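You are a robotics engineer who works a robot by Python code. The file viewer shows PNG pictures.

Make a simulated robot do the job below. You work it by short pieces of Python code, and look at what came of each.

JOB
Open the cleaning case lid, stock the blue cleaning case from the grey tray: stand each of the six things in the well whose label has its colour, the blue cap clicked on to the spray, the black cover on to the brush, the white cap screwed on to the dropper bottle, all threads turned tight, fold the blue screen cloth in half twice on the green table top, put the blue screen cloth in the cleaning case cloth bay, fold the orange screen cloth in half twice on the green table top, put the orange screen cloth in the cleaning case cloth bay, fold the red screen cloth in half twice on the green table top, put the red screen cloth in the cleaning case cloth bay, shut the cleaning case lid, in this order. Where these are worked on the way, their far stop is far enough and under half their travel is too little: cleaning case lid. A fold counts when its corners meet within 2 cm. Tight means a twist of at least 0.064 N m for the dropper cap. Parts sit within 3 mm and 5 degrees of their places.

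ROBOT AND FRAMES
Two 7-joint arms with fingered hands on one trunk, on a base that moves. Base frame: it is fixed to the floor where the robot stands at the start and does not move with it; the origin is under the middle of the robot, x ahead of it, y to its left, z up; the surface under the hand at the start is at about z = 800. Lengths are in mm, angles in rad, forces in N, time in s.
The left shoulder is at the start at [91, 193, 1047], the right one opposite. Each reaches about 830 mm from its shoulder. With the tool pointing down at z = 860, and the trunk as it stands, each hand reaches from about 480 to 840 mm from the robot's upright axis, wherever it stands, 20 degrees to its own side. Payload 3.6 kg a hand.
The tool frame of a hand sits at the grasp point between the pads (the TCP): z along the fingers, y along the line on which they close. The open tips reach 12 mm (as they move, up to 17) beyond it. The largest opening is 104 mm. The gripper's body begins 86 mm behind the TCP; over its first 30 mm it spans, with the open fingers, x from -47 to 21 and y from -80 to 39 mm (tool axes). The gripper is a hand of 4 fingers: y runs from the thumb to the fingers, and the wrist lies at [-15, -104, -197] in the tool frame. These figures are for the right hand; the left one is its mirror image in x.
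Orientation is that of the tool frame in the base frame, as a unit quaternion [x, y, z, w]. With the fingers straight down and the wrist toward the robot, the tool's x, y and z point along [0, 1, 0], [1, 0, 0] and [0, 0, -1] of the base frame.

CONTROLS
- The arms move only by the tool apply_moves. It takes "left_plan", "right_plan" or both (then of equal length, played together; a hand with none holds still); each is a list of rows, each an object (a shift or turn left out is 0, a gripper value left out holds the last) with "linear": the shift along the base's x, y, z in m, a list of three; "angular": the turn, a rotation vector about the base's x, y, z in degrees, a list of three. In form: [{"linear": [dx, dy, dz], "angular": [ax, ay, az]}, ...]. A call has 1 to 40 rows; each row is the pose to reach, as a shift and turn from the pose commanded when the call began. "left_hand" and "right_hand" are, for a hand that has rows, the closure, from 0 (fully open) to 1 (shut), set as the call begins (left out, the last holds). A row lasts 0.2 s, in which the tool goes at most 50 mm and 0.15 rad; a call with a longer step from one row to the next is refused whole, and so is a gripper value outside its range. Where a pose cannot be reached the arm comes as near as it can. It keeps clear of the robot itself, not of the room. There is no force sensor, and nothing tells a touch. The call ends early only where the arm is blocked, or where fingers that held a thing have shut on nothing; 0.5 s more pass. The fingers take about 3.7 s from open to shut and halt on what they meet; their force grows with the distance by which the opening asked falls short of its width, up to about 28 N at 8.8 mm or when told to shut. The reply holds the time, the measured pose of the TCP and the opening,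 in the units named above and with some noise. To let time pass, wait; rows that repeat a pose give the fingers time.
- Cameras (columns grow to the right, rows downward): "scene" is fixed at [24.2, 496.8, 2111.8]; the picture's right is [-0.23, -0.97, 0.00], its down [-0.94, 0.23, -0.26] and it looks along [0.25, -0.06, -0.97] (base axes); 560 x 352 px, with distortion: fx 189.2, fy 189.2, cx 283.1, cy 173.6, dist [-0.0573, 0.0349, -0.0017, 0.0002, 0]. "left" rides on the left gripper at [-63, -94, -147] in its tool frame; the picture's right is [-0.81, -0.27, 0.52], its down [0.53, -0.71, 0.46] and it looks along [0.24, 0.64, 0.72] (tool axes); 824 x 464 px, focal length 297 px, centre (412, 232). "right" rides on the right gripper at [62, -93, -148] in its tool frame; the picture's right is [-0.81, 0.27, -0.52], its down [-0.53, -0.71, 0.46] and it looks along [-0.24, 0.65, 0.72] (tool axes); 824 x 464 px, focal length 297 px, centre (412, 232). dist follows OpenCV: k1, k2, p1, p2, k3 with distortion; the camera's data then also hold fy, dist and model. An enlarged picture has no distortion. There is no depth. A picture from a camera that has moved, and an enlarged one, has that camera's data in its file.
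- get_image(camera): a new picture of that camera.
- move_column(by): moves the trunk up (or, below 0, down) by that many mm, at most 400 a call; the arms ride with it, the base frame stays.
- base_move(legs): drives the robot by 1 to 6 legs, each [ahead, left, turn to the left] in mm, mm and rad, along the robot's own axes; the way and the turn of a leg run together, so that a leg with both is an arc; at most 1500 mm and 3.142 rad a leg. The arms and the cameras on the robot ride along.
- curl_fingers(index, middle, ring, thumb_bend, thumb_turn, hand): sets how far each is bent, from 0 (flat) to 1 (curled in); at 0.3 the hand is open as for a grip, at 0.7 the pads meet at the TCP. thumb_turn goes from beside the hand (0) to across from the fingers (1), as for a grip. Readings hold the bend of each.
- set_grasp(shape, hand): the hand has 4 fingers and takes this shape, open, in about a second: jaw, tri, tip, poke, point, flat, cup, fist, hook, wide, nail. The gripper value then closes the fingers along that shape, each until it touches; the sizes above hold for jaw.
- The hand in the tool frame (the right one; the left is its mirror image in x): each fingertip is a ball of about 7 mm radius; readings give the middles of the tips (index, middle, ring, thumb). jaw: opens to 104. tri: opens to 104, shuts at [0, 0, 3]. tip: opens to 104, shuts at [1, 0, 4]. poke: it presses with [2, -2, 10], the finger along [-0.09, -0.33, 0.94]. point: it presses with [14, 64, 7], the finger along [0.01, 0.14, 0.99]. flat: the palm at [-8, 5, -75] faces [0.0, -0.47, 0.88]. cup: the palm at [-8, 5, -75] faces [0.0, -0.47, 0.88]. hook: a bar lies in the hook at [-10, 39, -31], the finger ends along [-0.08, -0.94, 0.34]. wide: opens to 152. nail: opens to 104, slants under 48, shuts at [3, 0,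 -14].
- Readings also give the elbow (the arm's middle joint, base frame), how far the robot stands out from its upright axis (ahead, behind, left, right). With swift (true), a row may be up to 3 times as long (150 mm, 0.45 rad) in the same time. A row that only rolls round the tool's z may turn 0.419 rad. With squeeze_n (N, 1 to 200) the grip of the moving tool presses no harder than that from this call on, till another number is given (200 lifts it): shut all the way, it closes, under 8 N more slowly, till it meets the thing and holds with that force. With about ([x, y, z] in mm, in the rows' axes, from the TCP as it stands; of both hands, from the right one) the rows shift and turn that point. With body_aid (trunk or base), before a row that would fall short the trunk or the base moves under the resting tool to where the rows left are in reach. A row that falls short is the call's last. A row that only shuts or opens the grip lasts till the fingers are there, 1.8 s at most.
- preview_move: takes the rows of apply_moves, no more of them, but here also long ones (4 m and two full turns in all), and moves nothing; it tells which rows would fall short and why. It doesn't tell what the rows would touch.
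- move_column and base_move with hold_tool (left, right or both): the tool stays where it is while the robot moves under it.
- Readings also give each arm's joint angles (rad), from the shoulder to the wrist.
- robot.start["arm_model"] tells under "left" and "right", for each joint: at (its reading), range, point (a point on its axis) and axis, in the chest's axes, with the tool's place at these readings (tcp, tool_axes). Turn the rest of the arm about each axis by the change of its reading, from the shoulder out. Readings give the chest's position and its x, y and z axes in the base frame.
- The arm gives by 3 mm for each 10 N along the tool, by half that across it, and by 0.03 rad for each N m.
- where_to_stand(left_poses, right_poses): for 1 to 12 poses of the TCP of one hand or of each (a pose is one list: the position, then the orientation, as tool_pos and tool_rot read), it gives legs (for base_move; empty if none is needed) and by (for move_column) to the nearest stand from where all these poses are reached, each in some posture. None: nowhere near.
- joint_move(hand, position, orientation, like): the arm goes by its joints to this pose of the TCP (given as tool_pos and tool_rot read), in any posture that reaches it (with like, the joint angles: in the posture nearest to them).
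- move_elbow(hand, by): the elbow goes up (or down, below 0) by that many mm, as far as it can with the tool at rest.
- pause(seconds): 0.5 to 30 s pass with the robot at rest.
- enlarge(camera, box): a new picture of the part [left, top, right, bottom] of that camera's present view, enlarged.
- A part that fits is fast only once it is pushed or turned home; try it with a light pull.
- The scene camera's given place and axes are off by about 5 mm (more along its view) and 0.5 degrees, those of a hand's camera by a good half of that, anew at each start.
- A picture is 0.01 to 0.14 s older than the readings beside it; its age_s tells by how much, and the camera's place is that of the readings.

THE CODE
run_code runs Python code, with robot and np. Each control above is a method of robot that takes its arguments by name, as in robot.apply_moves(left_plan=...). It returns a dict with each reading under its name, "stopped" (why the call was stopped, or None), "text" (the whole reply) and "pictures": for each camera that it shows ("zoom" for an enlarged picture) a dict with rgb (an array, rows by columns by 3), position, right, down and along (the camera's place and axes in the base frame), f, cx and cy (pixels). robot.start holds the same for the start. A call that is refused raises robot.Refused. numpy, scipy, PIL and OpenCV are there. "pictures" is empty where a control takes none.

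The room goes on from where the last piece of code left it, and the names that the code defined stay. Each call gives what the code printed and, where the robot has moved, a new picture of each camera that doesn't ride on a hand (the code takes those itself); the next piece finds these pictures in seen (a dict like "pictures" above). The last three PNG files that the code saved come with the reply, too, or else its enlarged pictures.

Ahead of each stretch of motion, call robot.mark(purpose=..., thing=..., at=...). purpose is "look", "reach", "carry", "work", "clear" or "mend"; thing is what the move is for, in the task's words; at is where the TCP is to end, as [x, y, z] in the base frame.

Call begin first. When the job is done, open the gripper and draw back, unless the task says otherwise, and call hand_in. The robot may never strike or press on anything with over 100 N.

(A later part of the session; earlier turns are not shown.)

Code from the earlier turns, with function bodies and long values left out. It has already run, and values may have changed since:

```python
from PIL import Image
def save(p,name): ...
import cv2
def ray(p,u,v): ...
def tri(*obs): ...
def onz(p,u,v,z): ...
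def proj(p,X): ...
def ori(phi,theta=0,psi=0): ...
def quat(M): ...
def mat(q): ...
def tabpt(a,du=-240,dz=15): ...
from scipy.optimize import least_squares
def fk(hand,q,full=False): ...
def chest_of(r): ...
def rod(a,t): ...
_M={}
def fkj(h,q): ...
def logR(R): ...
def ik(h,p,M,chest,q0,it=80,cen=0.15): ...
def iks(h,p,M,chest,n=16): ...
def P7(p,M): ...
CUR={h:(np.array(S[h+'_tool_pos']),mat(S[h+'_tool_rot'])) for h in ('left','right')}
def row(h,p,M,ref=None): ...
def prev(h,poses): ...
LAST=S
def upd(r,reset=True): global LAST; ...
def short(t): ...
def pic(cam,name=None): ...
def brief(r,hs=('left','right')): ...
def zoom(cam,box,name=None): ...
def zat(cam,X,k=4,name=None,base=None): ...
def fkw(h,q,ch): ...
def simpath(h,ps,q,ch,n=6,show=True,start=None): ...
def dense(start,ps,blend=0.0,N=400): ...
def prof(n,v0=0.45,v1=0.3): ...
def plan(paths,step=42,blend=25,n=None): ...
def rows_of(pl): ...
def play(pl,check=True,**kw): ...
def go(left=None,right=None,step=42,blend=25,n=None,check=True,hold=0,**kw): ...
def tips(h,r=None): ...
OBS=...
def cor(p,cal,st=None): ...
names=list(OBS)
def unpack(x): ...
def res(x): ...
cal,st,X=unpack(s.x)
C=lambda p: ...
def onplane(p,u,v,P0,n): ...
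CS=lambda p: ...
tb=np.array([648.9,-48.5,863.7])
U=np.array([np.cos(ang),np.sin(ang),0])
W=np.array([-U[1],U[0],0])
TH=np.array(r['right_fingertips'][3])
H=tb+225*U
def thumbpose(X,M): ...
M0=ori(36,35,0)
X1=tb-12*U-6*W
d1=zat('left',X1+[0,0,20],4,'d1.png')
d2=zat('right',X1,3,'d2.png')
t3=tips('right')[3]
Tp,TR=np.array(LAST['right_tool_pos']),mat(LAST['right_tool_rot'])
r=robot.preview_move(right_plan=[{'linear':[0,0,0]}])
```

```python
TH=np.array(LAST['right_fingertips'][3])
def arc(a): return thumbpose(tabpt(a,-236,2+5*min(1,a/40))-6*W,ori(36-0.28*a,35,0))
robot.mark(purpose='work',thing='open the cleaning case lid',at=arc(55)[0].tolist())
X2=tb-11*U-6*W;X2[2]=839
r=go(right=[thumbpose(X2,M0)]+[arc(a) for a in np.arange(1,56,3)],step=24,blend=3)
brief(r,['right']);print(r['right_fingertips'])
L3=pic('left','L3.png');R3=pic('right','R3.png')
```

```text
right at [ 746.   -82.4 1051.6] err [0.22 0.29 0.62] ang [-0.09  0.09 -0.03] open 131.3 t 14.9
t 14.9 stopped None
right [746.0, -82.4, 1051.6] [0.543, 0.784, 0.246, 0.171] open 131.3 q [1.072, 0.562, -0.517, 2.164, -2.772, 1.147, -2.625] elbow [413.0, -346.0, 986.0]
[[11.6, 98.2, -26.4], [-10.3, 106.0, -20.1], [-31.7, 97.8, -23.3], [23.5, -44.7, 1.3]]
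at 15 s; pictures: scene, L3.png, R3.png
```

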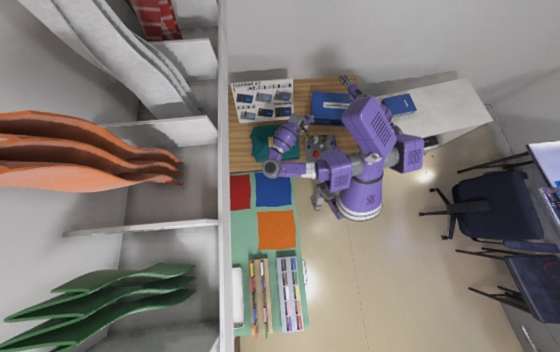

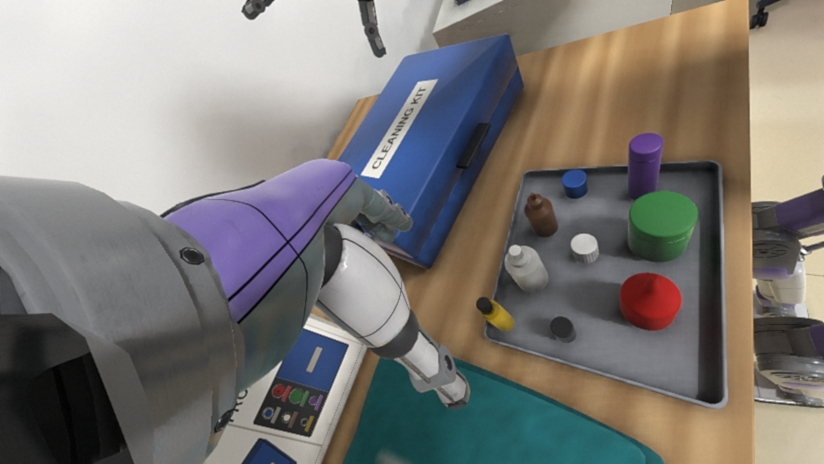

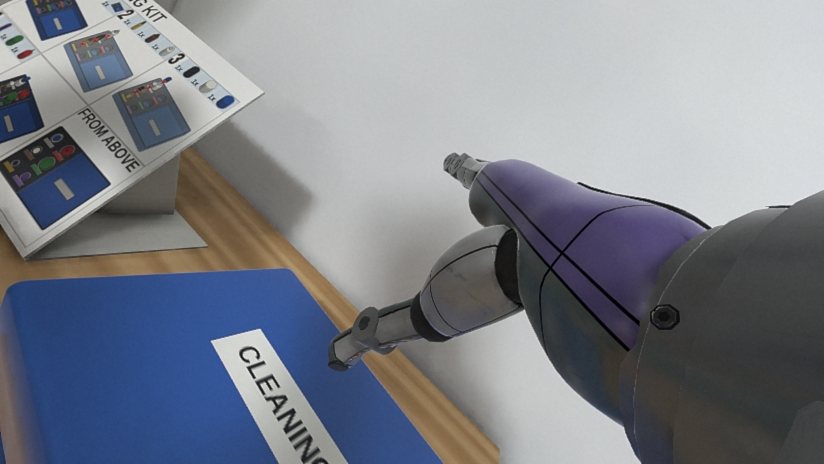

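```python
print(LAST['text'])
e1=zat('left',tb,5,'e1.png')
print(onz(C(e1),412,232,863.5), proj(C(e1),[[660.2,-11.4,863.6],[639.8,-6.3,863.8],[637,-87.3,863.5]]))
```

```text
time_s: 14.9
left_tool_pos: [577.8, 215.2, 1011.2]
left_tool_rot: [0.954, 0.301, 0.0, 0.001]
left_opening: 103.7
left_shape: jaw
left_bend: [0.3, 0.3, 0.3, 0.3, 0.97]
left_fingertips: [[-6.6, 58.1, 2.5], [11.0, 59.2, 4.4], [28.6, 60.2, 0.0], [-0.6, -59.6, 2.4]]
left_joint angles: [1.461, 1.374, -0.895, 2.22, 1.665, -1.089, -0.175]
left_elbow: [312.0, 495.0, 1163.0]
right_tool_pos: [746.0, -82.4, 1051.6]
right_tool_rot: [0.543, 0.784, 0.246, 0.171]
right_opening: 131.3
right_shape: fingers
right_bend: [0.0, 0.0, 0.0, 0.22, 0.95]
right_fingertips: [[11.6, 98.2, -26.4], [-10.3, 106.0, -20.1], [-31.7, 97.8, -23.3], [23.5, -44.7, 1.3]]
right_joint angles: [1.072, 0.562, -0.517, 2.164, -2.772, 1.147, -2.625]
right_elbow: [413.0, -346.0, 986.0]
right joints allow a turn about the tool's z of: [0.0, -0.524]
trunk travel left (down, up): [-425.0, 112.0]
robot x, y, heading: [169.9, 0.2, 0.003]
stands out: [660.0, 260.0, 560.0, 420.0]
chest position: [215.9, 0.0, 1201.2]
chest axes: [[0.8983, 0.0038, -0.4394], [-0.0042, 1.0, 0.0], [0.4394, 0.0019, 0.8983]]
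[649.14 -52.36 863.5 ] [[353.28 348.18]
 [415.66 350.68]
 [468.39 134.66]]
at 15 s; pictures: e1.png
```

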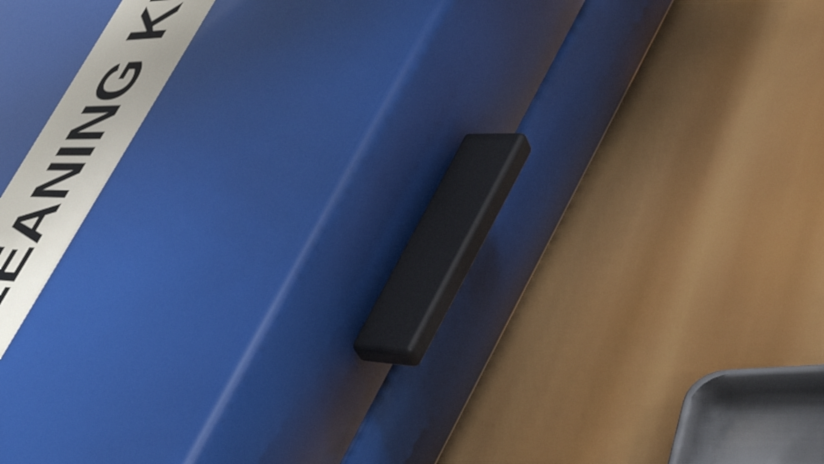

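```python
robot.mark(purpose='mend',thing='cleaning case lid tab',at=[638,-45,861])
r=upd(robot.set_grasp(shape='tip',hand='right'),False)
print(r['right_bend'],r['right_fingertips'],r['right_opening'])
f1=zoom('right',[300,130,620,440],'f1.png');L4=pic('left','L4.png')
ch=chest_of(LAST)
for psi in (-35,-50):
  print(psi)
  for m,q,el in iks('right',tb-12*U+[0,0,-3],ori(73,0,psi),ch,30)[::4]: print(round(m,2),q,el.round())
```

```text
[0.3, 0.9, 0.93, 0.34, 0.97] [[0.7, 58.5, 1.5], [-9.2, -3.7, -42.3], [-24.9, -7.6, -50.8], [2.2, -59.1, 1.7]] 99.1
-35
0.33 [ 1.5   0.79 -1.57  2.18  0.32 -0.94  0.21] [ 443. -394. 1072.]
0.33 [ 0.85  0.58 -0.81  2.18  0.38 -1.15 -0.42] [ 357. -347.  949.]
0.02 [-1.01  2.54  0.83  2.18  0.11 -0.82  0.92] [ 506. -349. 1201.]
0.0 [ 1.68  0.78 -1.78  2.18 -2.86  0.9  -2.76] [ 461. -391. 1105.]
-50
0.29 [ 1.35  0.76 -1.58  2.22 -0.1  -1.06  0.23] [ 427. -387. 1039.]
0.29 [ 0.41  0.21 -0.47  2.22  0.09 -1.05 -1.  ] [ 247. -245.  884.]
at 16 s; pictures: scene, f1.png, L4.png
```

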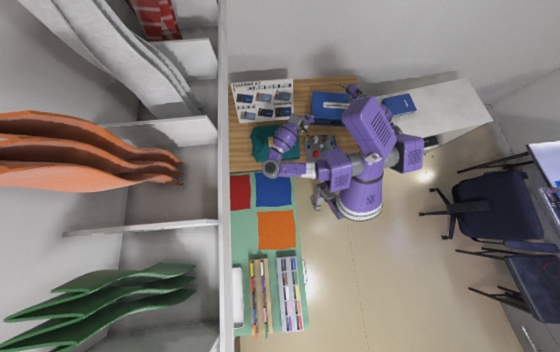

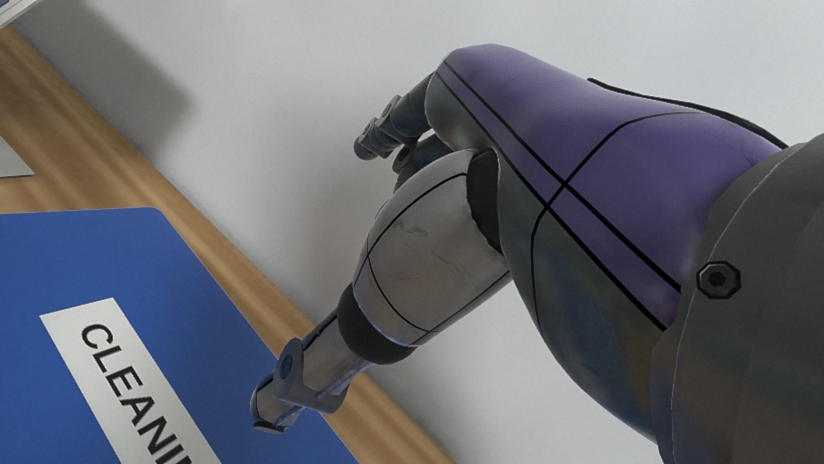

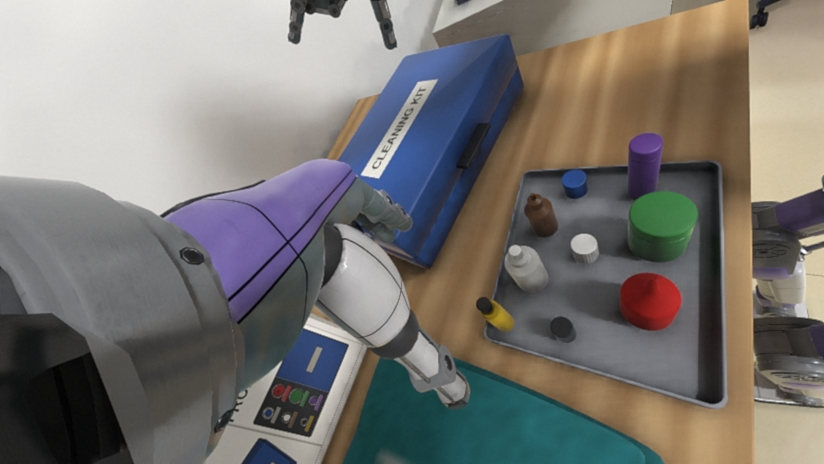

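```python
Mp=ori(73,0,-46)
G=tb-12*U;G[2]=861
q0=np.array(LAST['right_joint angles'])
for off in ([-10,-10,110],[10,-30,150]):
  pre=G+off
  qpre,e,mg,P=ik('right',pre,Mp,ch,[1.0,0.55,-0.9,2.25,0.2,-1.3,-0.3],cen=0.02);print(qpre,e,P[3])
  for s in np.linspace(0,1,11):
    x,R,P=fkw('right',q0+s*(qpre-q0),ch);d=pre-CUR['right'][0];t=np.clip((x-CUR['right'][0])@d/(d@d),0,1)
    print(round(s,1),x.round(),'dev',np.linalg.norm(x-CUR['right'][0]-t*d).round(),R[:,2],'wrist',P[5].round(),'cam',(x+R@[62,-93,-148]).round())
```

```text
[ 1.06  0.65 -0.86  2.45  0.35 -1.38 -0.3 ] 1.8221462115314558e-13 [ 398.84 -364.39  988.24]
0.0 [ 746.  -83. 1051.] dev 0.0 [ 0.54  0.2  -0.82] wrist [ 565. -166. 1153.] cam [ 573.  -81. 1119.]
0.1 [ 692.    6. 1083.] dev 99.0 [ 0.31  0.66 -0.68] wrist [ 557. -159. 1150.] cam [ 540.  -69. 1157.]
0.2 [ 628.   56. 1138.] dev 188.0 [-0.01  0.94 -0.35] wrist [ 548. -152. 1147.] cam [ 518.  -81. 1197.]
0.3 [ 580.   65. 1207.] dev 260.0 [-0.27  0.96  0.11] wrist [ 539. -146. 1143.] cam [ 519. -110. 1225.]
0.4 [ 565.   40. 1268.] dev 304.0 [-0.33  0.75  0.58] wrist [ 530. -140. 1139.] cam [ 541. -141. 1231.]
0.5 [ 587.   -1. 1302.] dev 308.0 [-0.12  0.41  0.9 ] wrist [ 521. -135. 1136.] cam [ 571. -160. 1209.]
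0.6 [ 634.  -37. 1295.] dev 272.0 [0.27 0.09 0.96] wrist [ 511. -130. 1132.] cam [ 591. -162. 1164.]
0.7 [ 681.  -58. 1243.] dev 204.0 [ 0.68 -0.12  0.72] wrist [ 501. -126. 1129.] cam [ 589. -149. 1111.]
0.8 [ 704.  -62. 1158.] dev 117.0 [ 0.94 -0.2   0.27] wrist [ 491. -122. 1125.] cam [ 560. -129. 1064.]
0.9 [ 687.  -56. 1060.] dev 44.0 [ 0.94 -0.21 -0.26] wrist [ 481. -119. 1122.] cam [ 511. -111. 1035.]
1.0 [627. -55. 971.] dev 0.0 [ 0.69 -0.21 -0.69] wrist [ 471. -116. 1119.] cam [ 457. -100. 1029.]
[ 1.17  0.7  -0.78  2.43  0.54 -1.4  -0.32] 2.1399093707645903e-13 [ 416.85 -377.57 1017.06]
0.0 [ 746.  -83. 1051.] dev 0.0 [ 0.54  0.2  -0.82] wrist [ 565. -166. 1153.] cam [ 573.  -81. 1119.]
0.1 [ 693.    4. 1090.] dev 101.0 [ 0.32  0.67 -0.68] wrist [ 558. -162. 1155.] cam [ 541.  -72. 1163.]
0.2 [ 631.   51. 1152.] dev 188.0 [-0.01  0.94 -0.34] wrist [ 551. -158. 1156.] cam [ 521.  -88. 1208.]
0.3 [ 583.   55. 1226.] dev 259.0 [-0.28  0.95  0.13] wrist [ 544. -154. 1158.] cam [ 523. -120. 1240.]
0.4 [ 570.   25. 1292.] dev 307.0 [-0.33  0.73  0.6 ] wrist [ 537. -151. 1158.] cam [ 547. -154. 1250.]
0.5 [ 595.  -19. 1330.] dev 321.0 [-0.13  0.39  0.91] wrist [ 529. -147. 1159.] cam [ 578. -175. 1232.]
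0.6 [ 644.  -58. 1325.] dev 293.0 [0.26 0.06 0.96] wrist [ 522. -145. 1159.] cam [ 601. -179. 1191.]
0.7 [ 695.  -80. 1276.] dev 231.0 [ 0.68 -0.14  0.72] wrist [ 514. -142. 1159.] cam [ 601. -166. 1141.]
0.8 [ 720.  -83. 1193.] dev 145.0 [ 0.94 -0.22  0.26] wrist [ 507. -140. 1159.] cam [ 575. -147. 1098.]
0.9 [ 705.  -77. 1097.] dev 58.0 [ 0.94 -0.21 -0.26] wrist [ 499. -138. 1159.] cam [ 529. -129. 1072.]
1.0 [ 647.  -75. 1011.] dev 0.0 [ 0.69 -0.21 -0.69] wrist [ 491. -136. 1159.] cam [ 477. -120. 1069.]
at 16 s; pictures: none, as the robot has not moved
```

```python
from scipy.optimize import minimize
pre=G+[-5,-12,85]
qpre,e,mg,P=ik('right',pre,Mp,ch,[1.3,0.7,-1.3,2.3,0.1,-1.2,0.0],cen=0.0);print(qpre,e,P[3])
def trk(qm):
    qs=[q0+s*(qm-q0) for s in np.linspace(0,1,9)]+[qm+s*(qpre-qm) for s in np.linspace(0,1,9)[1:]]
    return [fkw('right',q,ch) for q in qs]
def cost(qm):
    T=trk(qm);X=np.array([t[0] for t in T]);Wr=np.array([t[2][5] for t in T]);El=np.array([t[2][3] for t in T])
    L=lambda A:np.linalg.norm(np.diff(A,axis=0),axis=1).sum()
    return L(X)+0.5*L(Wr)+0.3*L(El)+3*np.maximum(0,X[:,1]-30).sum()+3*np.maximum(0,1030-X[1:13,2]).sum()
best=min((minimize(cost,np.r_[(q0[:4]+qpre[:4])/2,a,0,b],method='Powell',options={'maxfev':900},bounds=_M['right'][5]*0.95) for a,b in [(-2.3,-2.0),(-0.5,-0.8),(-1.3,-1.3)]),key=lambda s:s.fun)
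qm=best.x;print(qm,best.fun)
for x,R,P in trk(qm): print(x.round(),R[:,2],'wrist',P[5].round(),'el',P[3].round(),'cam',(x+R@[62,-93,-148]).round())
```

```text
[ 1.34  0.81 -1.25  2.4   0.29 -1.2  -0.  ] 1.539185091070533e-13 [ 422.5  -399.58 1050.85]
[ 1.06  0.81 -0.84  2.02 -0.74  0.04  2.2 ] 563.8105871478949
[ 746.  -83. 1051.] [ 0.54  0.2  -0.82] wrist [ 565. -166. 1153.] el [ 413. -346.  985.] cam [ 573.  -81. 1119.]
[ 712.  -19. 1055.] [ 0.25  0.7  -0.67] wrist [ 568. -166. 1142.] el [ 409. -353.  988.] cam [ 574.  -77. 1164.]
[ 684.   19. 1078.] [ 0.04  0.97 -0.22] wrist [ 570. -167. 1130.] el [ 406. -361.  991.] cam [ 601. -104. 1190.]
[ 674.   30. 1103.] [0.11 0.96 0.27] wrist [ 573. -169. 1117.] el [ 402. -368.  994.] cam [ 642. -140. 1170.]
[ 680.   26. 1111.] [0.42 0.76 0.5 ] wrist [ 574. -171. 1105.] el [ 399. -375.  998.] cam [ 665. -159. 1108.]
[ 688.   19. 1099.] [0.75 0.57 0.33] wrist [ 575. -174. 1091.] el [ 395. -382. 1001.] cam [ 647. -152. 1039.]
[ 687.   16. 1079.] [ 0.84  0.53 -0.08] wrist [ 576. -179. 1078.] el [ 391. -389. 1005.] cam [ 595. -127. 1004.]
[ 679.   15. 1066.] [ 0.62  0.67 -0.4 ] wrist [ 575. -184. 1065.] el [ 387. -396. 1009.] cam [ 545. -107. 1024.]
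[ 678.    8. 1068.] [ 0.28  0.88 -0.38] wrist [ 575. -190. 1051.] el [ 382. -402. 1013.] cam [ 535. -110. 1076.]
[ 687.   10. 1075.] [ 0.42  0.81 -0.4 ] wrist [ 565. -176. 1058.] el [ 388. -402. 1017.] cam [ 532.  -92. 1074.]
[ 696.    9. 1073.] [ 0.54  0.72 -0.44] wrist [ 554. -164. 1065.] el [ 394. -401. 1021.] cam [ 530.  -75. 1068.]
[ 700.    4. 1062.] [ 0.63  0.59 -0.5 ] wrist [ 542. -154. 1071.] el [ 399. -401. 1026.] cam [ 528.  -63. 1059.]
[ 700.   -2. 1043.] [ 0.69  0.43 -0.58] wrist [ 530. -144. 1076.] el [ 404. -401. 1030.] cam [ 523.  -57. 1048.]
[ 693.  -11. 1020.] [ 0.71  0.26 -0.65] wrist [ 517. -136. 1081.] el [ 409. -400. 1035.] cam [ 513.  -57. 1033.]
[678. -23. 994.] [ 0.71  0.09 -0.7 ] wrist [ 504. -129. 1086.] el [ 414. -400. 1040.] cam [ 499.  -65. 1019.]
[658. -39. 968.] [ 0.69 -0.07 -0.72] wrist [ 490. -123. 1090.] el [ 418. -400. 1046.] cam [ 482.  -80. 1009.]
[632. -57. 946.] [ 0.69 -0.21 -0.69] wrist [ 476. -118. 1094.] el [ 422. -400. 1051.] cam [ 462. -102. 1004.]
at 16 s; pictures: none, as the robot has not moved
```

```python
def jm(h,p,M,like):
    r=upd(robot.joint_move(hand=h,position=[float(v) for v in p],orientation=quat(M),like=[float(v) for v in like]));brief(r,[h]);return r
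qm[5]=-0.08
x,R,P=fkw('right',qm,ch)
robot.mark(purpose='mend',thing='cleaning case lid tab',at=G.tolist())
r=jm('right',x,R,qm)
pre=G+[5,-12,115]
qpre,e,mg,P=ik('right',pre,Mp,ch,qpre,cen=0.0)
q1=np.array(r['right_joint angles'])
T=np.array([fkw('right',q1+s*(qpre-q1),ch)[0] for s in np.linspace(0,1,9)]);print(T.round())
if T[:,2].min()>960 and T[:,2].max()<1200 and T[:,1].max()<70:
    r=jm('right',pre,Mp,qpre)
L5=pic('left','L5.png');R5=pic('right','R5.png')
```

```text
t 21.9 stopped None
right [699.8, -5.0, 1072.2] [0.374, 0.734, 0.566, -0.031] open 97.5 q [1.569, 0.949, -1.497, 2.019, -1.319, -0.435, 3.012] elbow [421.0, -428.0, 1105.0]
[[ 700.   -5. 1071.]
 [ 711.   -8. 1086.]
 [ 721.  -15. 1091.]
 [ 728.  -25. 1084.]
 [ 729.  -35. 1067.]
 [ 720.  -44. 1044.]
 [ 702.  -50. 1019.]
 [ 675.  -55.  996.]
 [ 642.  -57.  976.]]
t 25.8 stopped None
right [642.7, -57.0, 976.4] [0.134, 0.91, -0.057, 0.388] open 97.5 q [1.391, 0.798, -1.173, 2.407, 0.407, -1.248, -0.054] elbow [433.0, -396.0, 1060.0]
at 26 s; pictures: scene, L5.png, R5.png
```

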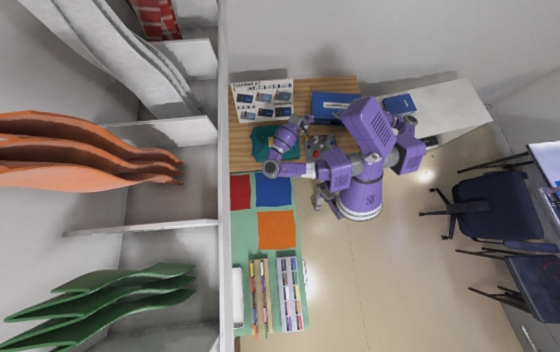

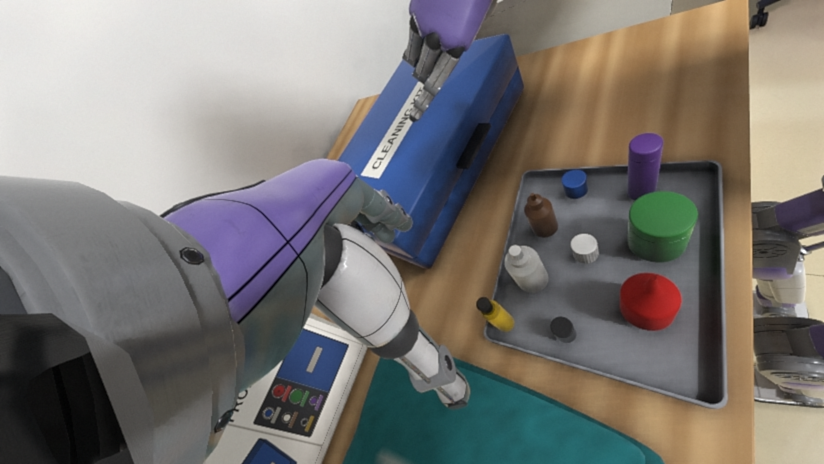

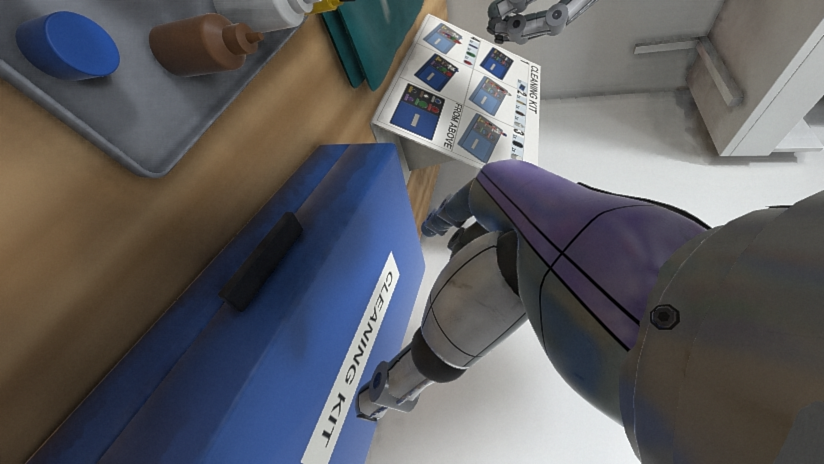

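```python
PO=np.array([1.4,0,3.0])
Gt=G-Mp@PO
robot.mark(purpose='reach',thing='cleaning case lid tab',at=Gt.tolist())
r=go(right=[(Gt-12*U+[0,0,45],Mp),(Gt,Mp)],step=30,blend=15)
brief(r,['right']);print(r['right_fingertips']);T=tips('right');print(np.c_[(T-tb)@U,(T-tb)@W,T[:,2]])
g1=zat('left',G+[0,0,25],4,'g1.png');g2=zoom('right',[250,160,560,464],'g2.png')
print(proj(C(g1),T),proj(C(g2),T))
```

```text
right at [635.9 -45.3 863.6] err [-0.39 -0.66 -0.49] ang [-0.06  0.19 -0.15] open 97.5 t 28.2
t 28.2 stopped None
right [635.9, -45.3, 863.6] [0.137, 0.911, -0.059, 0.385] open 97.5 q [1.155, 0.752, -1.307, 2.232, 0.051, -1.052, 0.016] elbow [401.0, -384.0, 1008.0]
[[0.7, 58.5, 1.5], [-8.1, -2.8, -46.4], [-24.4, -6.7, -55.6], [1.0, -58.3, 0.6]]
[[-12.66  57.75 861.94]
 [-41.01  -3.42 901.74]
 [-36.27  -7.29 919.85]
 [-13.75 -59.05 862.58]]
[[370.31 420.36]
 [474.58 201.96]
 [446.86 150.99]
 [508.81 162.24]] [[453.37 102.9 ]
 [515.82 181.91]
 [574.02 208.1 ]
 [367.7  364.38]]
at 29 s; pictures: scene, g1.png, g2.png
```

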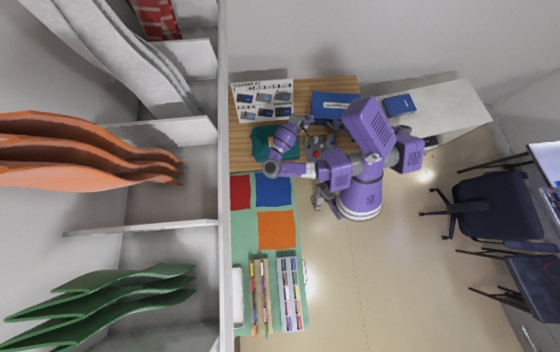

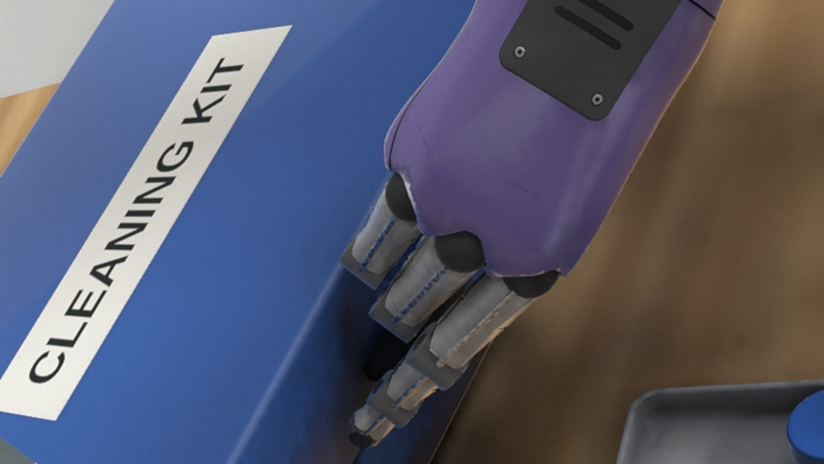

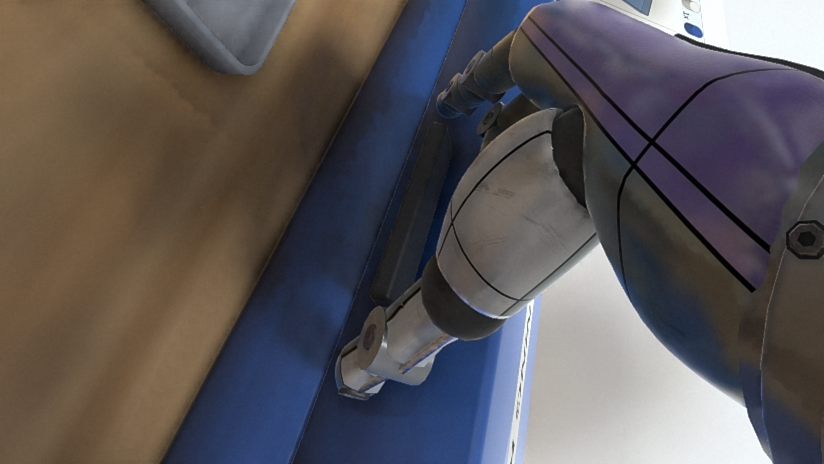

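```python
def grip(h,c,n=1,**kw):
    r=robot.apply_moves(**{h+'_plan':[{'linear':[0,0,0]}]*n,h+'_hand':c},**kw);upd(r,False)
    print(h,'open',r[h+'_opening'],'tips',r[h+'_fingertips'],'pos',r[h+'_tool_pos'],'t',r['time_s'],r['stopped'] or '');return r
robot.mark(purpose='work',thing='open the cleaning case lid',at=tabpt(100,-236,17).tolist())
r=grip('right',1.0)
T=tips('right');print(np.c_[(T-tb)@U,(T-tb)@W,T[:,2]])
g1=zat('left',G+[0,0,25],4,'g1.png');g2=zoom('right',[250,160,560,464],'g2.png')
```

```text
right open 76.4 tips [[1.7, 43.5, 4.1], [-8.2, -3.3, -52.3], [-25.3, -6.9, -60.4], [0.6, -45.6, 3.9]] pos [636.1, -45.2, 864.2] t 30.7 
[[-11.19  42.89 860.11]
 [-45.05  -3.69 906.5 ]
 [-38.98  -7.32 924.42]
 [-11.09 -46.21 861.07]]
at 31 s; pictures: scene, g1.png, g2.png
```

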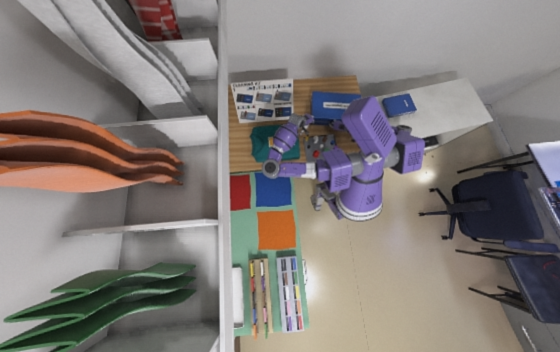

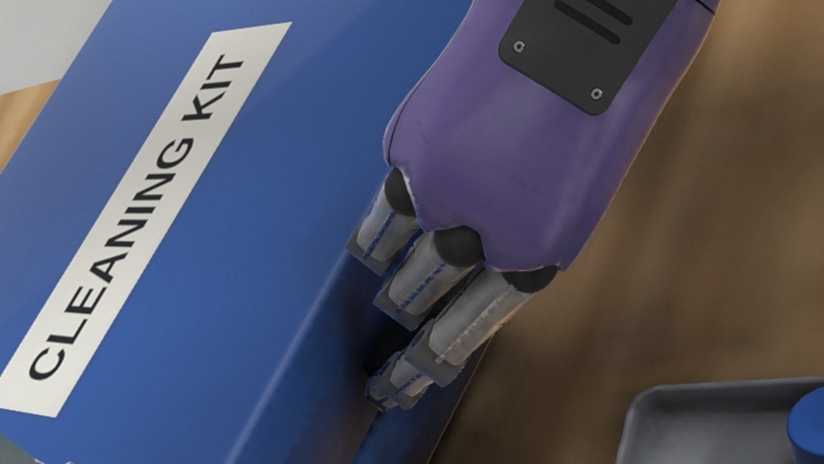

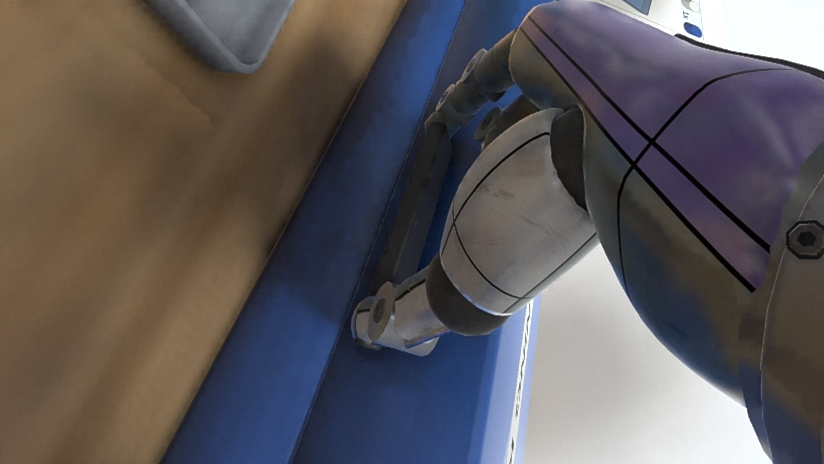

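```python
pin=np.array([1.2,-1.0,4.0])
Gp=CUR['right'][0]+Mp@pin
du,dz,dw=(Gp-H)@U,(Gp-H)[2],(Gp-H)@W;print(du,dz,dw)
def arc(a,psi=None):
    M=ori(73,0,-46+0.6*min(a,12) if psi is None else psi);return tabpt(a,du,dz)+dw*W-M@pin,M
print(prev('right',[arc(a) for a in range(5,111,15)]))
r=go(right=[arc(a) for a in (2,4,6,8,10)],step=9,blend=0)
print(r['right_fingertips'])
g1=zat('left',G+[0,0,45],3,'g1.png');g2=pic('right','g2.png')
```

```text
-236.1410695396953 16.449209589608927 -0.9994340339321602
every row is in reach
right fingertips at the last pose, as now bent (base frame): [[969.0, -101.0, 1060.0], [928.0, -137.0, 1109.0], [935.0, -143.0, 1126.0], [943.0, -186.0, 1061.0]]
right at [642.3 -47.  904.5] err [-0.53 -0.36 -0.54] ang [ 0.09  0.11 -0.36] open 76.4 t 32.5
[[0.9, 43.0, 4.1], [-8.5, -2.4, -58.8], [-25.3, -3.7, -65.9], [1.0, -44.7, 4.6]]
at 33 s; pictures: scene, g1.png, g2.png
```

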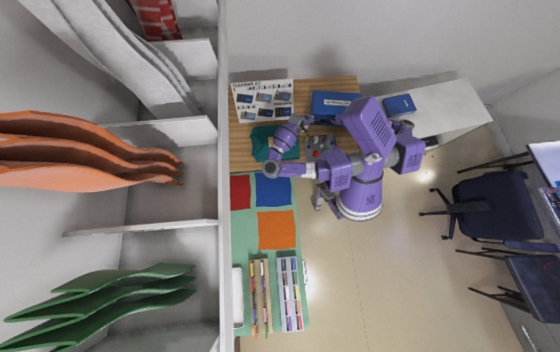

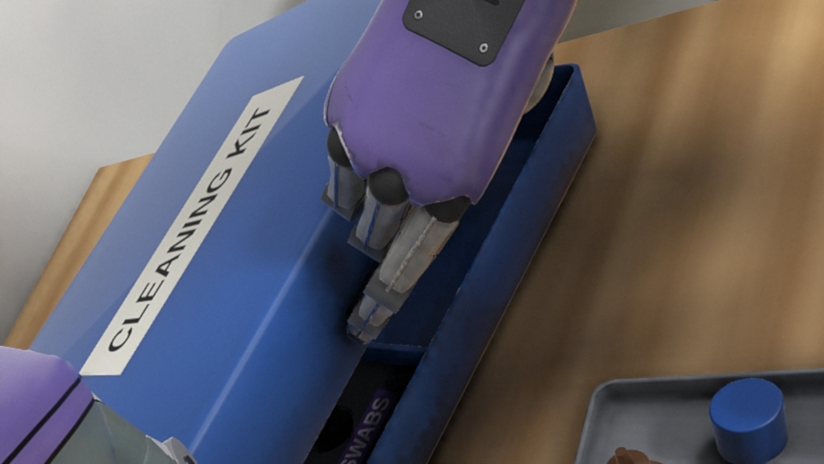

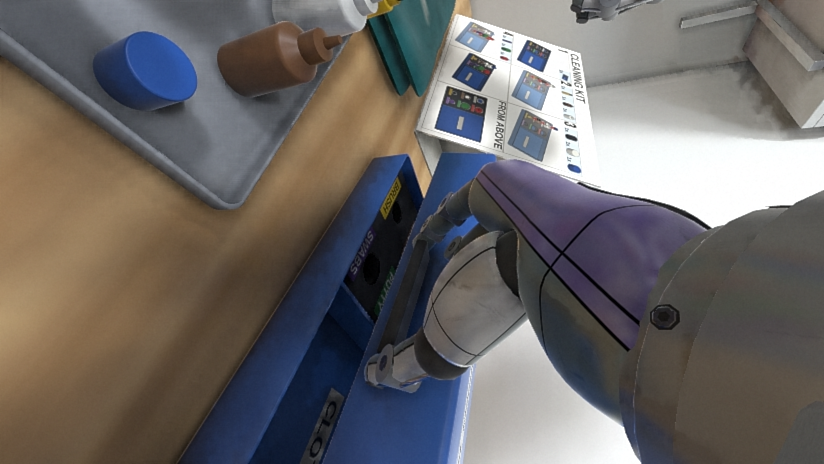

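```python
r=go(right=[arc(a) for a in np.arange(12,71,2)],step=24,blend=0)
print(r['right_fingertips']);brief(r,['right'])
L6=pic('left','L6.png');g2=zoom('right',[250,160,560,464],'g2.png')
```

```text
right at [ 798.5  -94.6 1079. ] err [-1.58  0.23  3.6 ] ang [ 0.22  0.03 -0.24] open 76.2 t 35.5
[[0.9, 43.0, 4.1], [-8.5, -2.4, -58.8], [-25.3, -3.7, -65.9], [-0.2, -45.5, 3.7]]
t 35.5 stopped None
right [798.5, -94.6, 1079.0] [0.142, 0.933, -0.048, 0.328] open 76.2 q [1.756, 0.681, -1.033, 1.745, 1.07, -1.124, -0.513] elbow [488.0, -369.0, 1137.0]
at 36 s; pictures: scene, L6.png, g2.png
```

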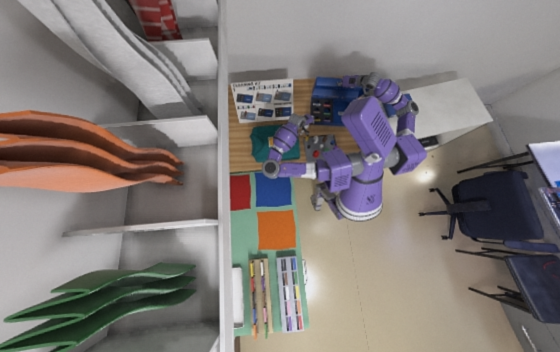

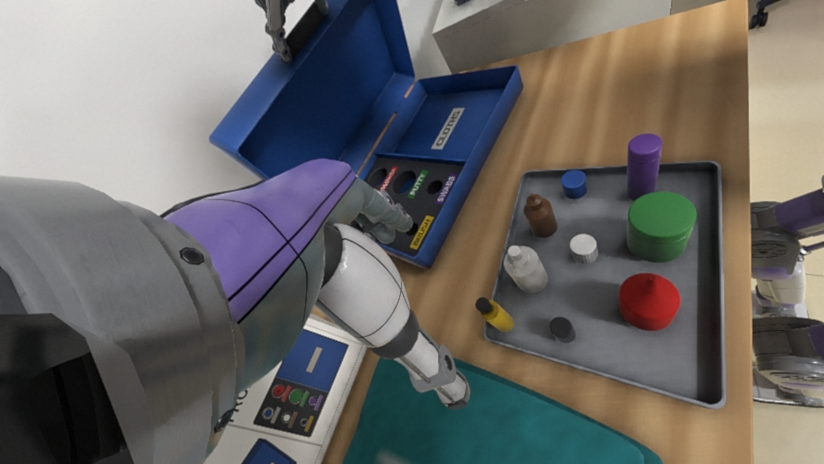

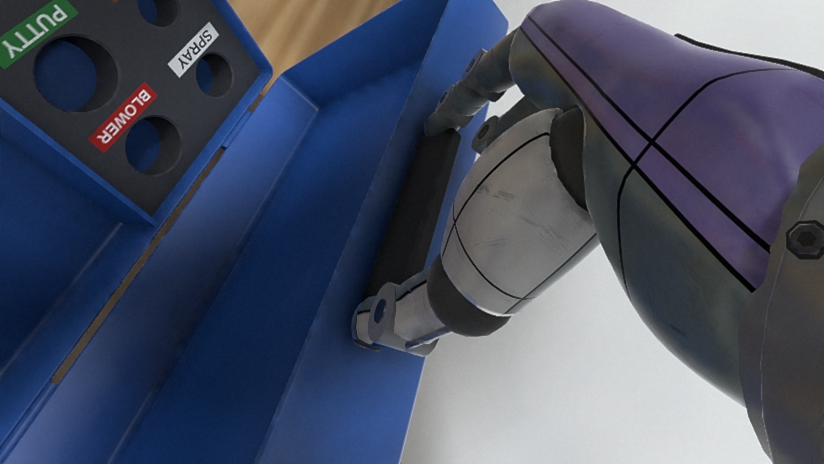

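```python
w1=zoom('right',[100,40,380,290],'w1.png')
w1l=zoom('left',[340,120,500,280],'w1l.png')
H=H+5*U+[0,0,1.0]
du,dz=(Gp-H)@U,(Gp-H)[2]
pn=np.array(LAST['right_tool_pos'])+CUR['right'][1]@pin-H
anow=np.degrees(np.arctan2(pn[2],-pn@U)-np.arctan2(dz,-du));print(anow,np.hypot(pn[2],pn@U),np.hypot(du,dz))
r=go(right=[arc(a) for a in np.arange(72,97.1,2.5)],step=20,blend=0)
print(r['right_fingertips']);brief(r,['right'])
L7=pic('left','L7.png')
```

```text
68.98688893643092 241.09708799708656 241.63545579176045
right at [ 909.6 -128.7 1086.8] err [-0.46 -0.17  0.47] ang [ 0.28  0.39 -0.24] open 76.2 t 37.6
[[0.9, 43.0, 4.1], [-8.5, -2.4, -58.8], [-25.3, -3.7, -65.9], [-0.2, -45.5, 3.7]]
t 37.6 stopped None
right [909.6, -128.7, 1086.8] [0.142, 0.934, -0.048, 0.325] open 76.2 q [1.864, 0.473, -1.018, 1.107, 1.255, -1.028, -0.976] elbow [523.0, -311.0, 1161.0]
at 38 s; pictures: scene, w1.png, w1l.png, L7.png
```

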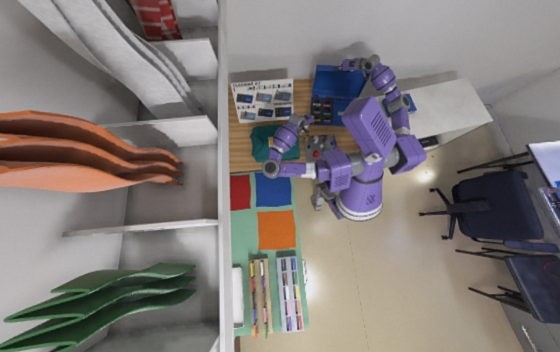

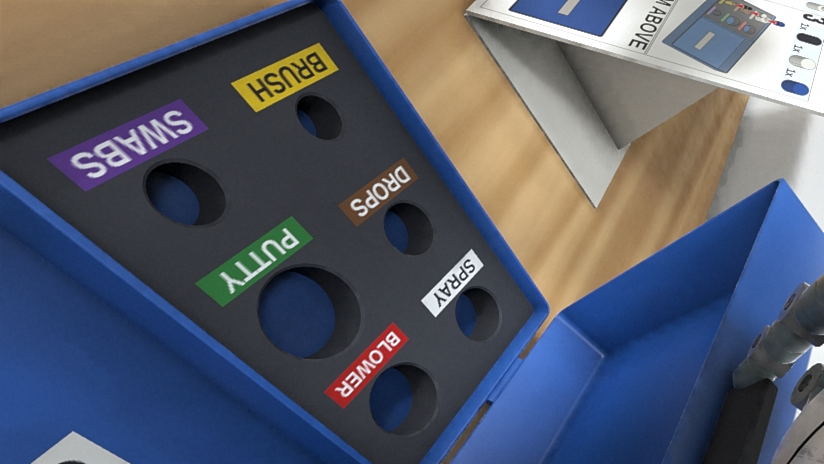

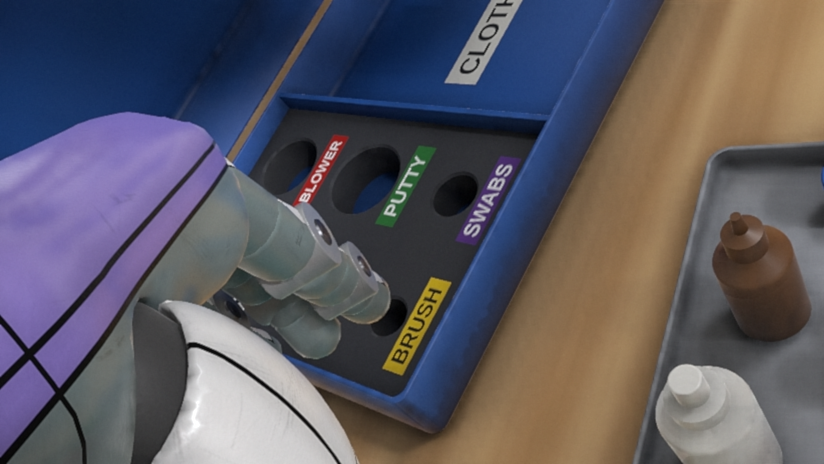

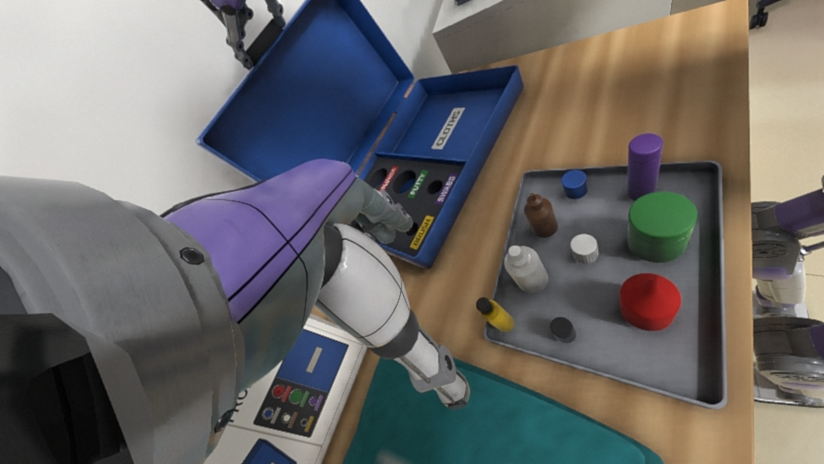

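```python
w2=zoom('right',[40,60,330,330],'w2.png')
r=go(right=[arc(a) for a in np.arange(98,106.1,1)],step=8,blend=0,squeeze_n=6)
print(r['right_fingertips']);brief(r,['right'])
g2=zoom('right',[250,160,560,464],'g2.png');L7=pic('left','L7.png')
```

```text
right at [ 944.5 -138.4 1076.4] err [-0.55  0.86 -0.01] ang [ 0.08  0.31 -0.05] open 73.6 t 39.4
[[-0.1, 43.5, 3.8], [-8.5, -2.4, -58.8], [-25.3, -3.7, -65.9], [1.3, -46.8, 3.2]]
t 39.4 stopped None
right [944.5, -138.4, 1076.4] [0.14, 0.934, -0.049, 0.326] open 73.6 q [1.901, 0.353, -0.986, 0.801, 1.314, -0.99, -1.194] elbow [536.0, -276.0, 1170.0]
at 39 s; pictures: scene, w2.png, g2.png, L7.png
```

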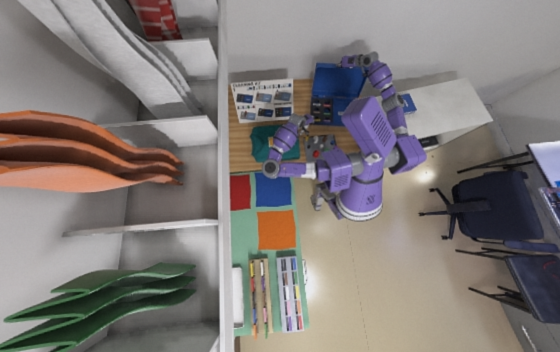

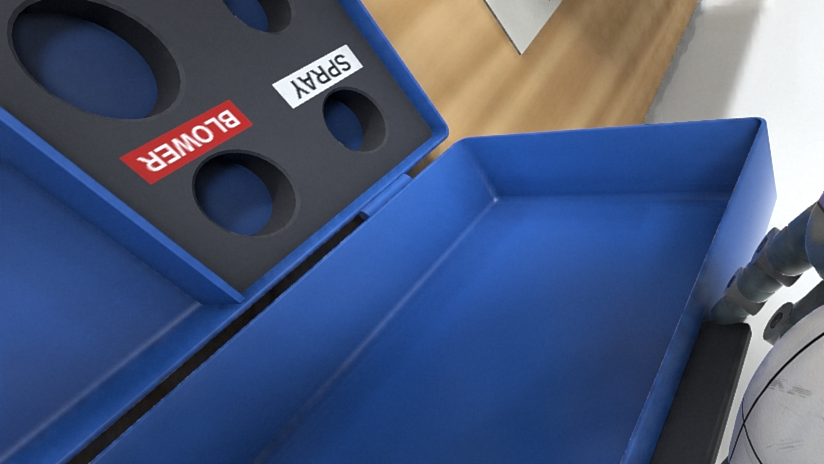

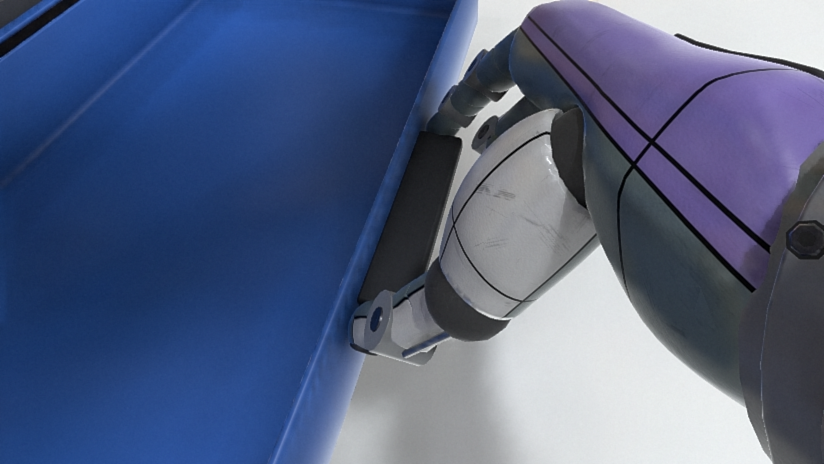

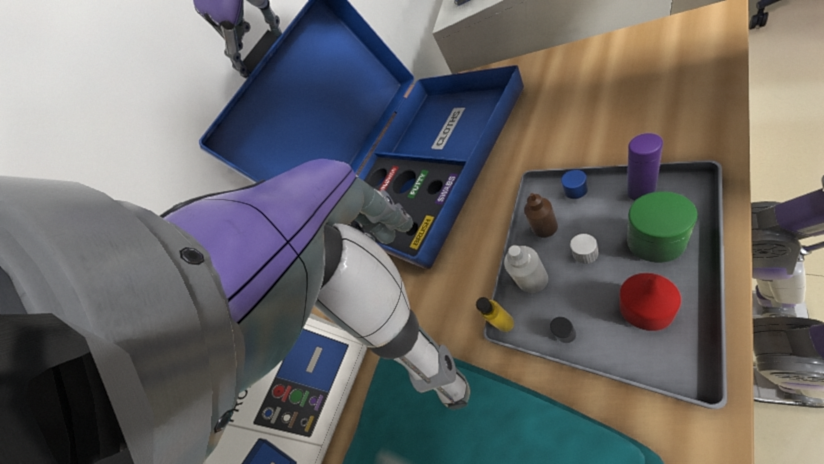

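```python
from scipy.ndimage import map_coordinates, gaussian_filter
def edges(p,uv,nrm,s=5,sig=1.0,sign=0,gam=0.6,ch=None):
    im=gaussian_filter((p['rgb']/255.)**gam*255,(sig,sig,0));t=np.arange(-s,s+.01,0.25)
    Q=uv[:,None,:]+nrm[:,None,:]*t[None,:,None]
    V=np.stack([map_coordinates(im[...,c],[Q[...,1]-.5,Q[...,0]-.5],order=1,mode='nearest') for c in range(3)],-1)
    Gd=gaussian_filter(V,(0,2,0),order=(0,1,0))*4
    g=np.linalg.norm(Gd,axis=-1) if sign==0 else sign*(Gd.sum(-1) if ch is None else Gd@np.array(ch,float))
    k=g.argmax(1);hh,ww=im.shape[:2];pt=Q[np.arange(len(uv)),k]
    ok=(k>1)&(k<len(t)-2)&(pt[:,0]>3)&(pt[:,0]<ww-3)&(pt[:,1]>3)&(pt[:,1]<hh-3)
    return pt,g.max(1)*ok
def quad(p,cs,s=4):
    cs=np.array(cs,float);L=[]
    for i in range(4):
        a,b=cs[i],cs[(i+1)%4];d=(b-a)/np.linalg.norm(b-a);n=np.array([-d[1],d[0]]);f=np.linspace(.15,.85,20)[:,None]
        pt,g=edges(p,a+(b-a)*f,np.tile(n,(20,1)),s);pt=pt[g>0]
        vx,vy,x0,y0=cv2.fitLine(pt.astype(np.float32),cv2.DIST_HUBER,0.5,0.01,0.01).ravel();L.append(np.cross([x0,y0,1],[x0+vx,y0+vy,1]))
    out=[]
    for i in range(4):
        x=np.cross(L[i-1],L[i]);out.append(x[:2]/x[2])
    return np.array(out)
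def circ(c,r,a): return np.array(c)+r*np.stack([np.cos(a),np.sin(a),0*a],1)
def onzs(p,uv,z):
    uv=np.array(uv,float);d=p['along']+np.outer((uv[:,0]-p['cx'])/p['f'],p['right'])+np.outer((uv[:,1]-p['cy'])/p['f'],p['down'])
    return p['position']+d*((z-p['position'][2])/d[:,2])[:,None]
def fitc(X):
    f=lambda v:np.hypot(X[:,0]-v[0],X[:,1]-v[1])-v[2]
    m=X.mean(0);s=least_squares(f,[m[0],m[1],np.hypot(*(X-m)[:,:2].T).mean()],loss='soft_l1',f_scale=0.15);return s.x,s.fun
def rim(p,c,r,s=7,n=60,arc=(0,360),it=2,sign=0,sig=1.0,ch=None):
    pc=C(p);c=np.array(c,float);a=np.radians(np.linspace(*arc,n,endpoint=False))
    for i in range(it):
        uv=proj(pc,circ(c,r,a));tn=proj(pc,circ(c,r,a+.01))-uv;nn=np.c_[-tn[:,1],tn[:,0]];nn/=np.linalg.norm(nn,axis=1)[:,None]
        nn*=np.sign(((proj(pc,circ(c,r+.1,a))-uv)*nn).sum(1))[:,None]
        pt,g=edges(p,uv,nn,s if i==0 else 3,sig,sign,ch=ch);pt=pt[g>0.3*np.median(g)+1e-9]
        v,e=fitc(onzs(pc,pt,c[2]));c[:2]=v[:2];r=v[2]
    keep=abs(e)<max(0.35,2.5*np.median(abs(e)));return c,r,pt[keep],e[keep].std()
def draw(p,name,pts=(),curves=(),k=1):
    im=cv2.resize(p['rgb'],None,fx=k,fy=k,interpolation=cv2.INTER_CUBIC).copy()
    for cv in curves: cv2.polylines(im,[np.round((np.array(cv)*k-.5)*16).astype(np.int32)],False,(0,255,0),1,cv2.LINE_AA,4)
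    for q in pts:
        for u,v in np.atleast_2d(q): cv2.circle(im,(int(round((u*k-.5)*16)),int(round((v*k-.5)*16))),20,(255,0,255),-1,cv2.LINE_AA,4)
    Image.fromarray(im).save(name)
for z in (w1,w1l,w2,d1,d2,e1): z['stand']='s1'
LAB={'brush':[(w1,[(340,70),(254,114),(232,84),(318,43)]),(w1l,[(383,368),(431,277),(451,283),(403,376)])],
'swabs':[(w1,[(209,129),(86,191),(49,158),(180,98)]),(w1l,[(456,240),(500,156),(520,159),(476,245)])],
'putty':[(w1,[(313,238),(222,307),(196,284),(293,216)]),(w1l,[(375,223),(418,146),(436,149),(394,227)])],
'blower':[(w1,[(409,339),(343,409),(324,392),(394,323)]),(w2,[(253,124),(151,185),(120,159),(229,99)])],
'spray':[(w1,[(484,266),(435,317),(421,301),(472,249)]),(w2,[(364,68),(293,109),(272,84),(347,45)])]}
for k,v in LAB.items():
    qs=[quad(p,cs) for p,cs in v]
    for i in range(4):
        OBS[k+str(i)]=[(p,*q[i]) for (p,_),q in zip(v,qs)]
        print(k,i,*tri(*[(C(p),u,vv) for p,u,vv in OBS[k+str(i)]]))
```

```text
brush 0 [729.94 101.07 828.75] [0.27 0.27]
brush 1 [713.35  47.09 828.94] [0.35 0.35]
brush 2 [699.66  51.3  828.65] [0.12 0.12]
brush 3 [716.09 105.31 828.71] [0.15 0.15]
swabs 0 [703.56  25.29 827.86] [0.51 0.51]
swabs 1 [687.07 -28.6  828.05] [0.42 0.42]
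swabs 2 [674.81 -24.37 829.91] [1.11 1.11]
swabs 3 [691.04  29.29 829.45] [0.99 0.99]
putty 0 [760.6    7.83 828.73] [0.22 0.22]
putty 1 [744.29 -45.99 828.98] [0.27 0.27]
putty 2 [732.86 -42.2  829.93] [1.1 1.1]
putty 3 [748.64  11.48 828.78] [0.22 0.22]
blower 0 [833.57 -14.75 828.83] [0.03 0.03]
blower 1 [817.16 -68.61 828.83] [0.03 0.03]
blower 2 [803.78 -64.05 827.59] [0.14 0.14]
blower 3 [819.57 -11.23 830.19] [0.12 0.12]
spray 0 [859.71  60.7  828.96] [0.11 0.11]
spray 1 [843.22   6.75 829.01] [0.03 0.03]
spray 2 [829.63  11.22 828.55] [0.03 0.03]
spray 3 [846.12  65.25 828.64] [0.04 0.04]
at 39 s; pictures: none, as the robot has not moved
```

```python
ZF=828.8
wl={'brush':((319,116),(342,125)),'swabs':((186,192),(227,200)),'drops':((409,228),(434,235)),'putty':((309,311),(361,320)),'spray':((478,314),(500,320)),'blower':((404,399),(438,405))}
WELL={};dp=[]
for k,(c,e) in wl.items():
    c0=onz(C(w1),*c,ZF);r0=np.linalg.norm(onz(C(w1),*e,ZF)-c0)
    c1_,r1_,pt,sd=rim(w1,c0,r0,s=8,it=3);WELL[k]=(c1_,r1_);dp.append(pt);print(k,c1_,round(r1_,2),len(pt),round(sd,2),'uw',round((c1_-tb)@U,1),round((c1_-tb)@W,1))
    for p in (w2,w1l):
        uv=proj(C(p),c1_)
        if 30<uv[0]<800 and 30<uv[1]<440 and (p is w2 or k in('swabs','putty')):
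            c2_,r2_,pt,sd=rim(p,c1_,r1_,s=5);print('     ',c2_,round(r2_,2),len(pt),round(sd,2))
draw(w1,'o1.png',dp)
ITEM={k:X[names.index(k)].copy() for k in ['yellow','white','brown','bcap','wcap','black','purple','green']}
t1=zoom('left',[470,180,610,350],'t1.png');t2=zoom('left',[590,125,730,335],'t2.png');t1['stand']=t2['stand']='s1'
```

```text
brush [734.98  68.3  828.8 ] 11.29 60 0.09 uw 48.1 136.9
swabs [711.79  -7.76 828.8 ] 13.79 55 0.08 uw 48.2 57.4
      [711.46  -5.37 828.8 ] 13.71 60 0.12
drops [803.17  47.26 828.8 ] 16.26 59 0.13 uw 119.4 136.8
putty [779.89 -28.79 828.8 ] 24.79 55 0.17 uw 119.5 57.2
      [780.6  -29.01 828.8 ] 24.7 50 0.06
      [780.28 -26.7  828.8 ] 24.67 58 0.14
spray [871.28  26.33 828.8 ] 18.84 54 0.1 uw 190.7 136.7
      [871.97  26.05 828.8 ] 18.77 58 0.13
blower [847.92 -49.53 828.8 ] 21.87 60 0.18 uw 190.6 57.3
      [848.85 -49.95 828.8 ] 21.76 53 0.13
at 39 s; pictures: o1.png, t1.png, t2.png
```

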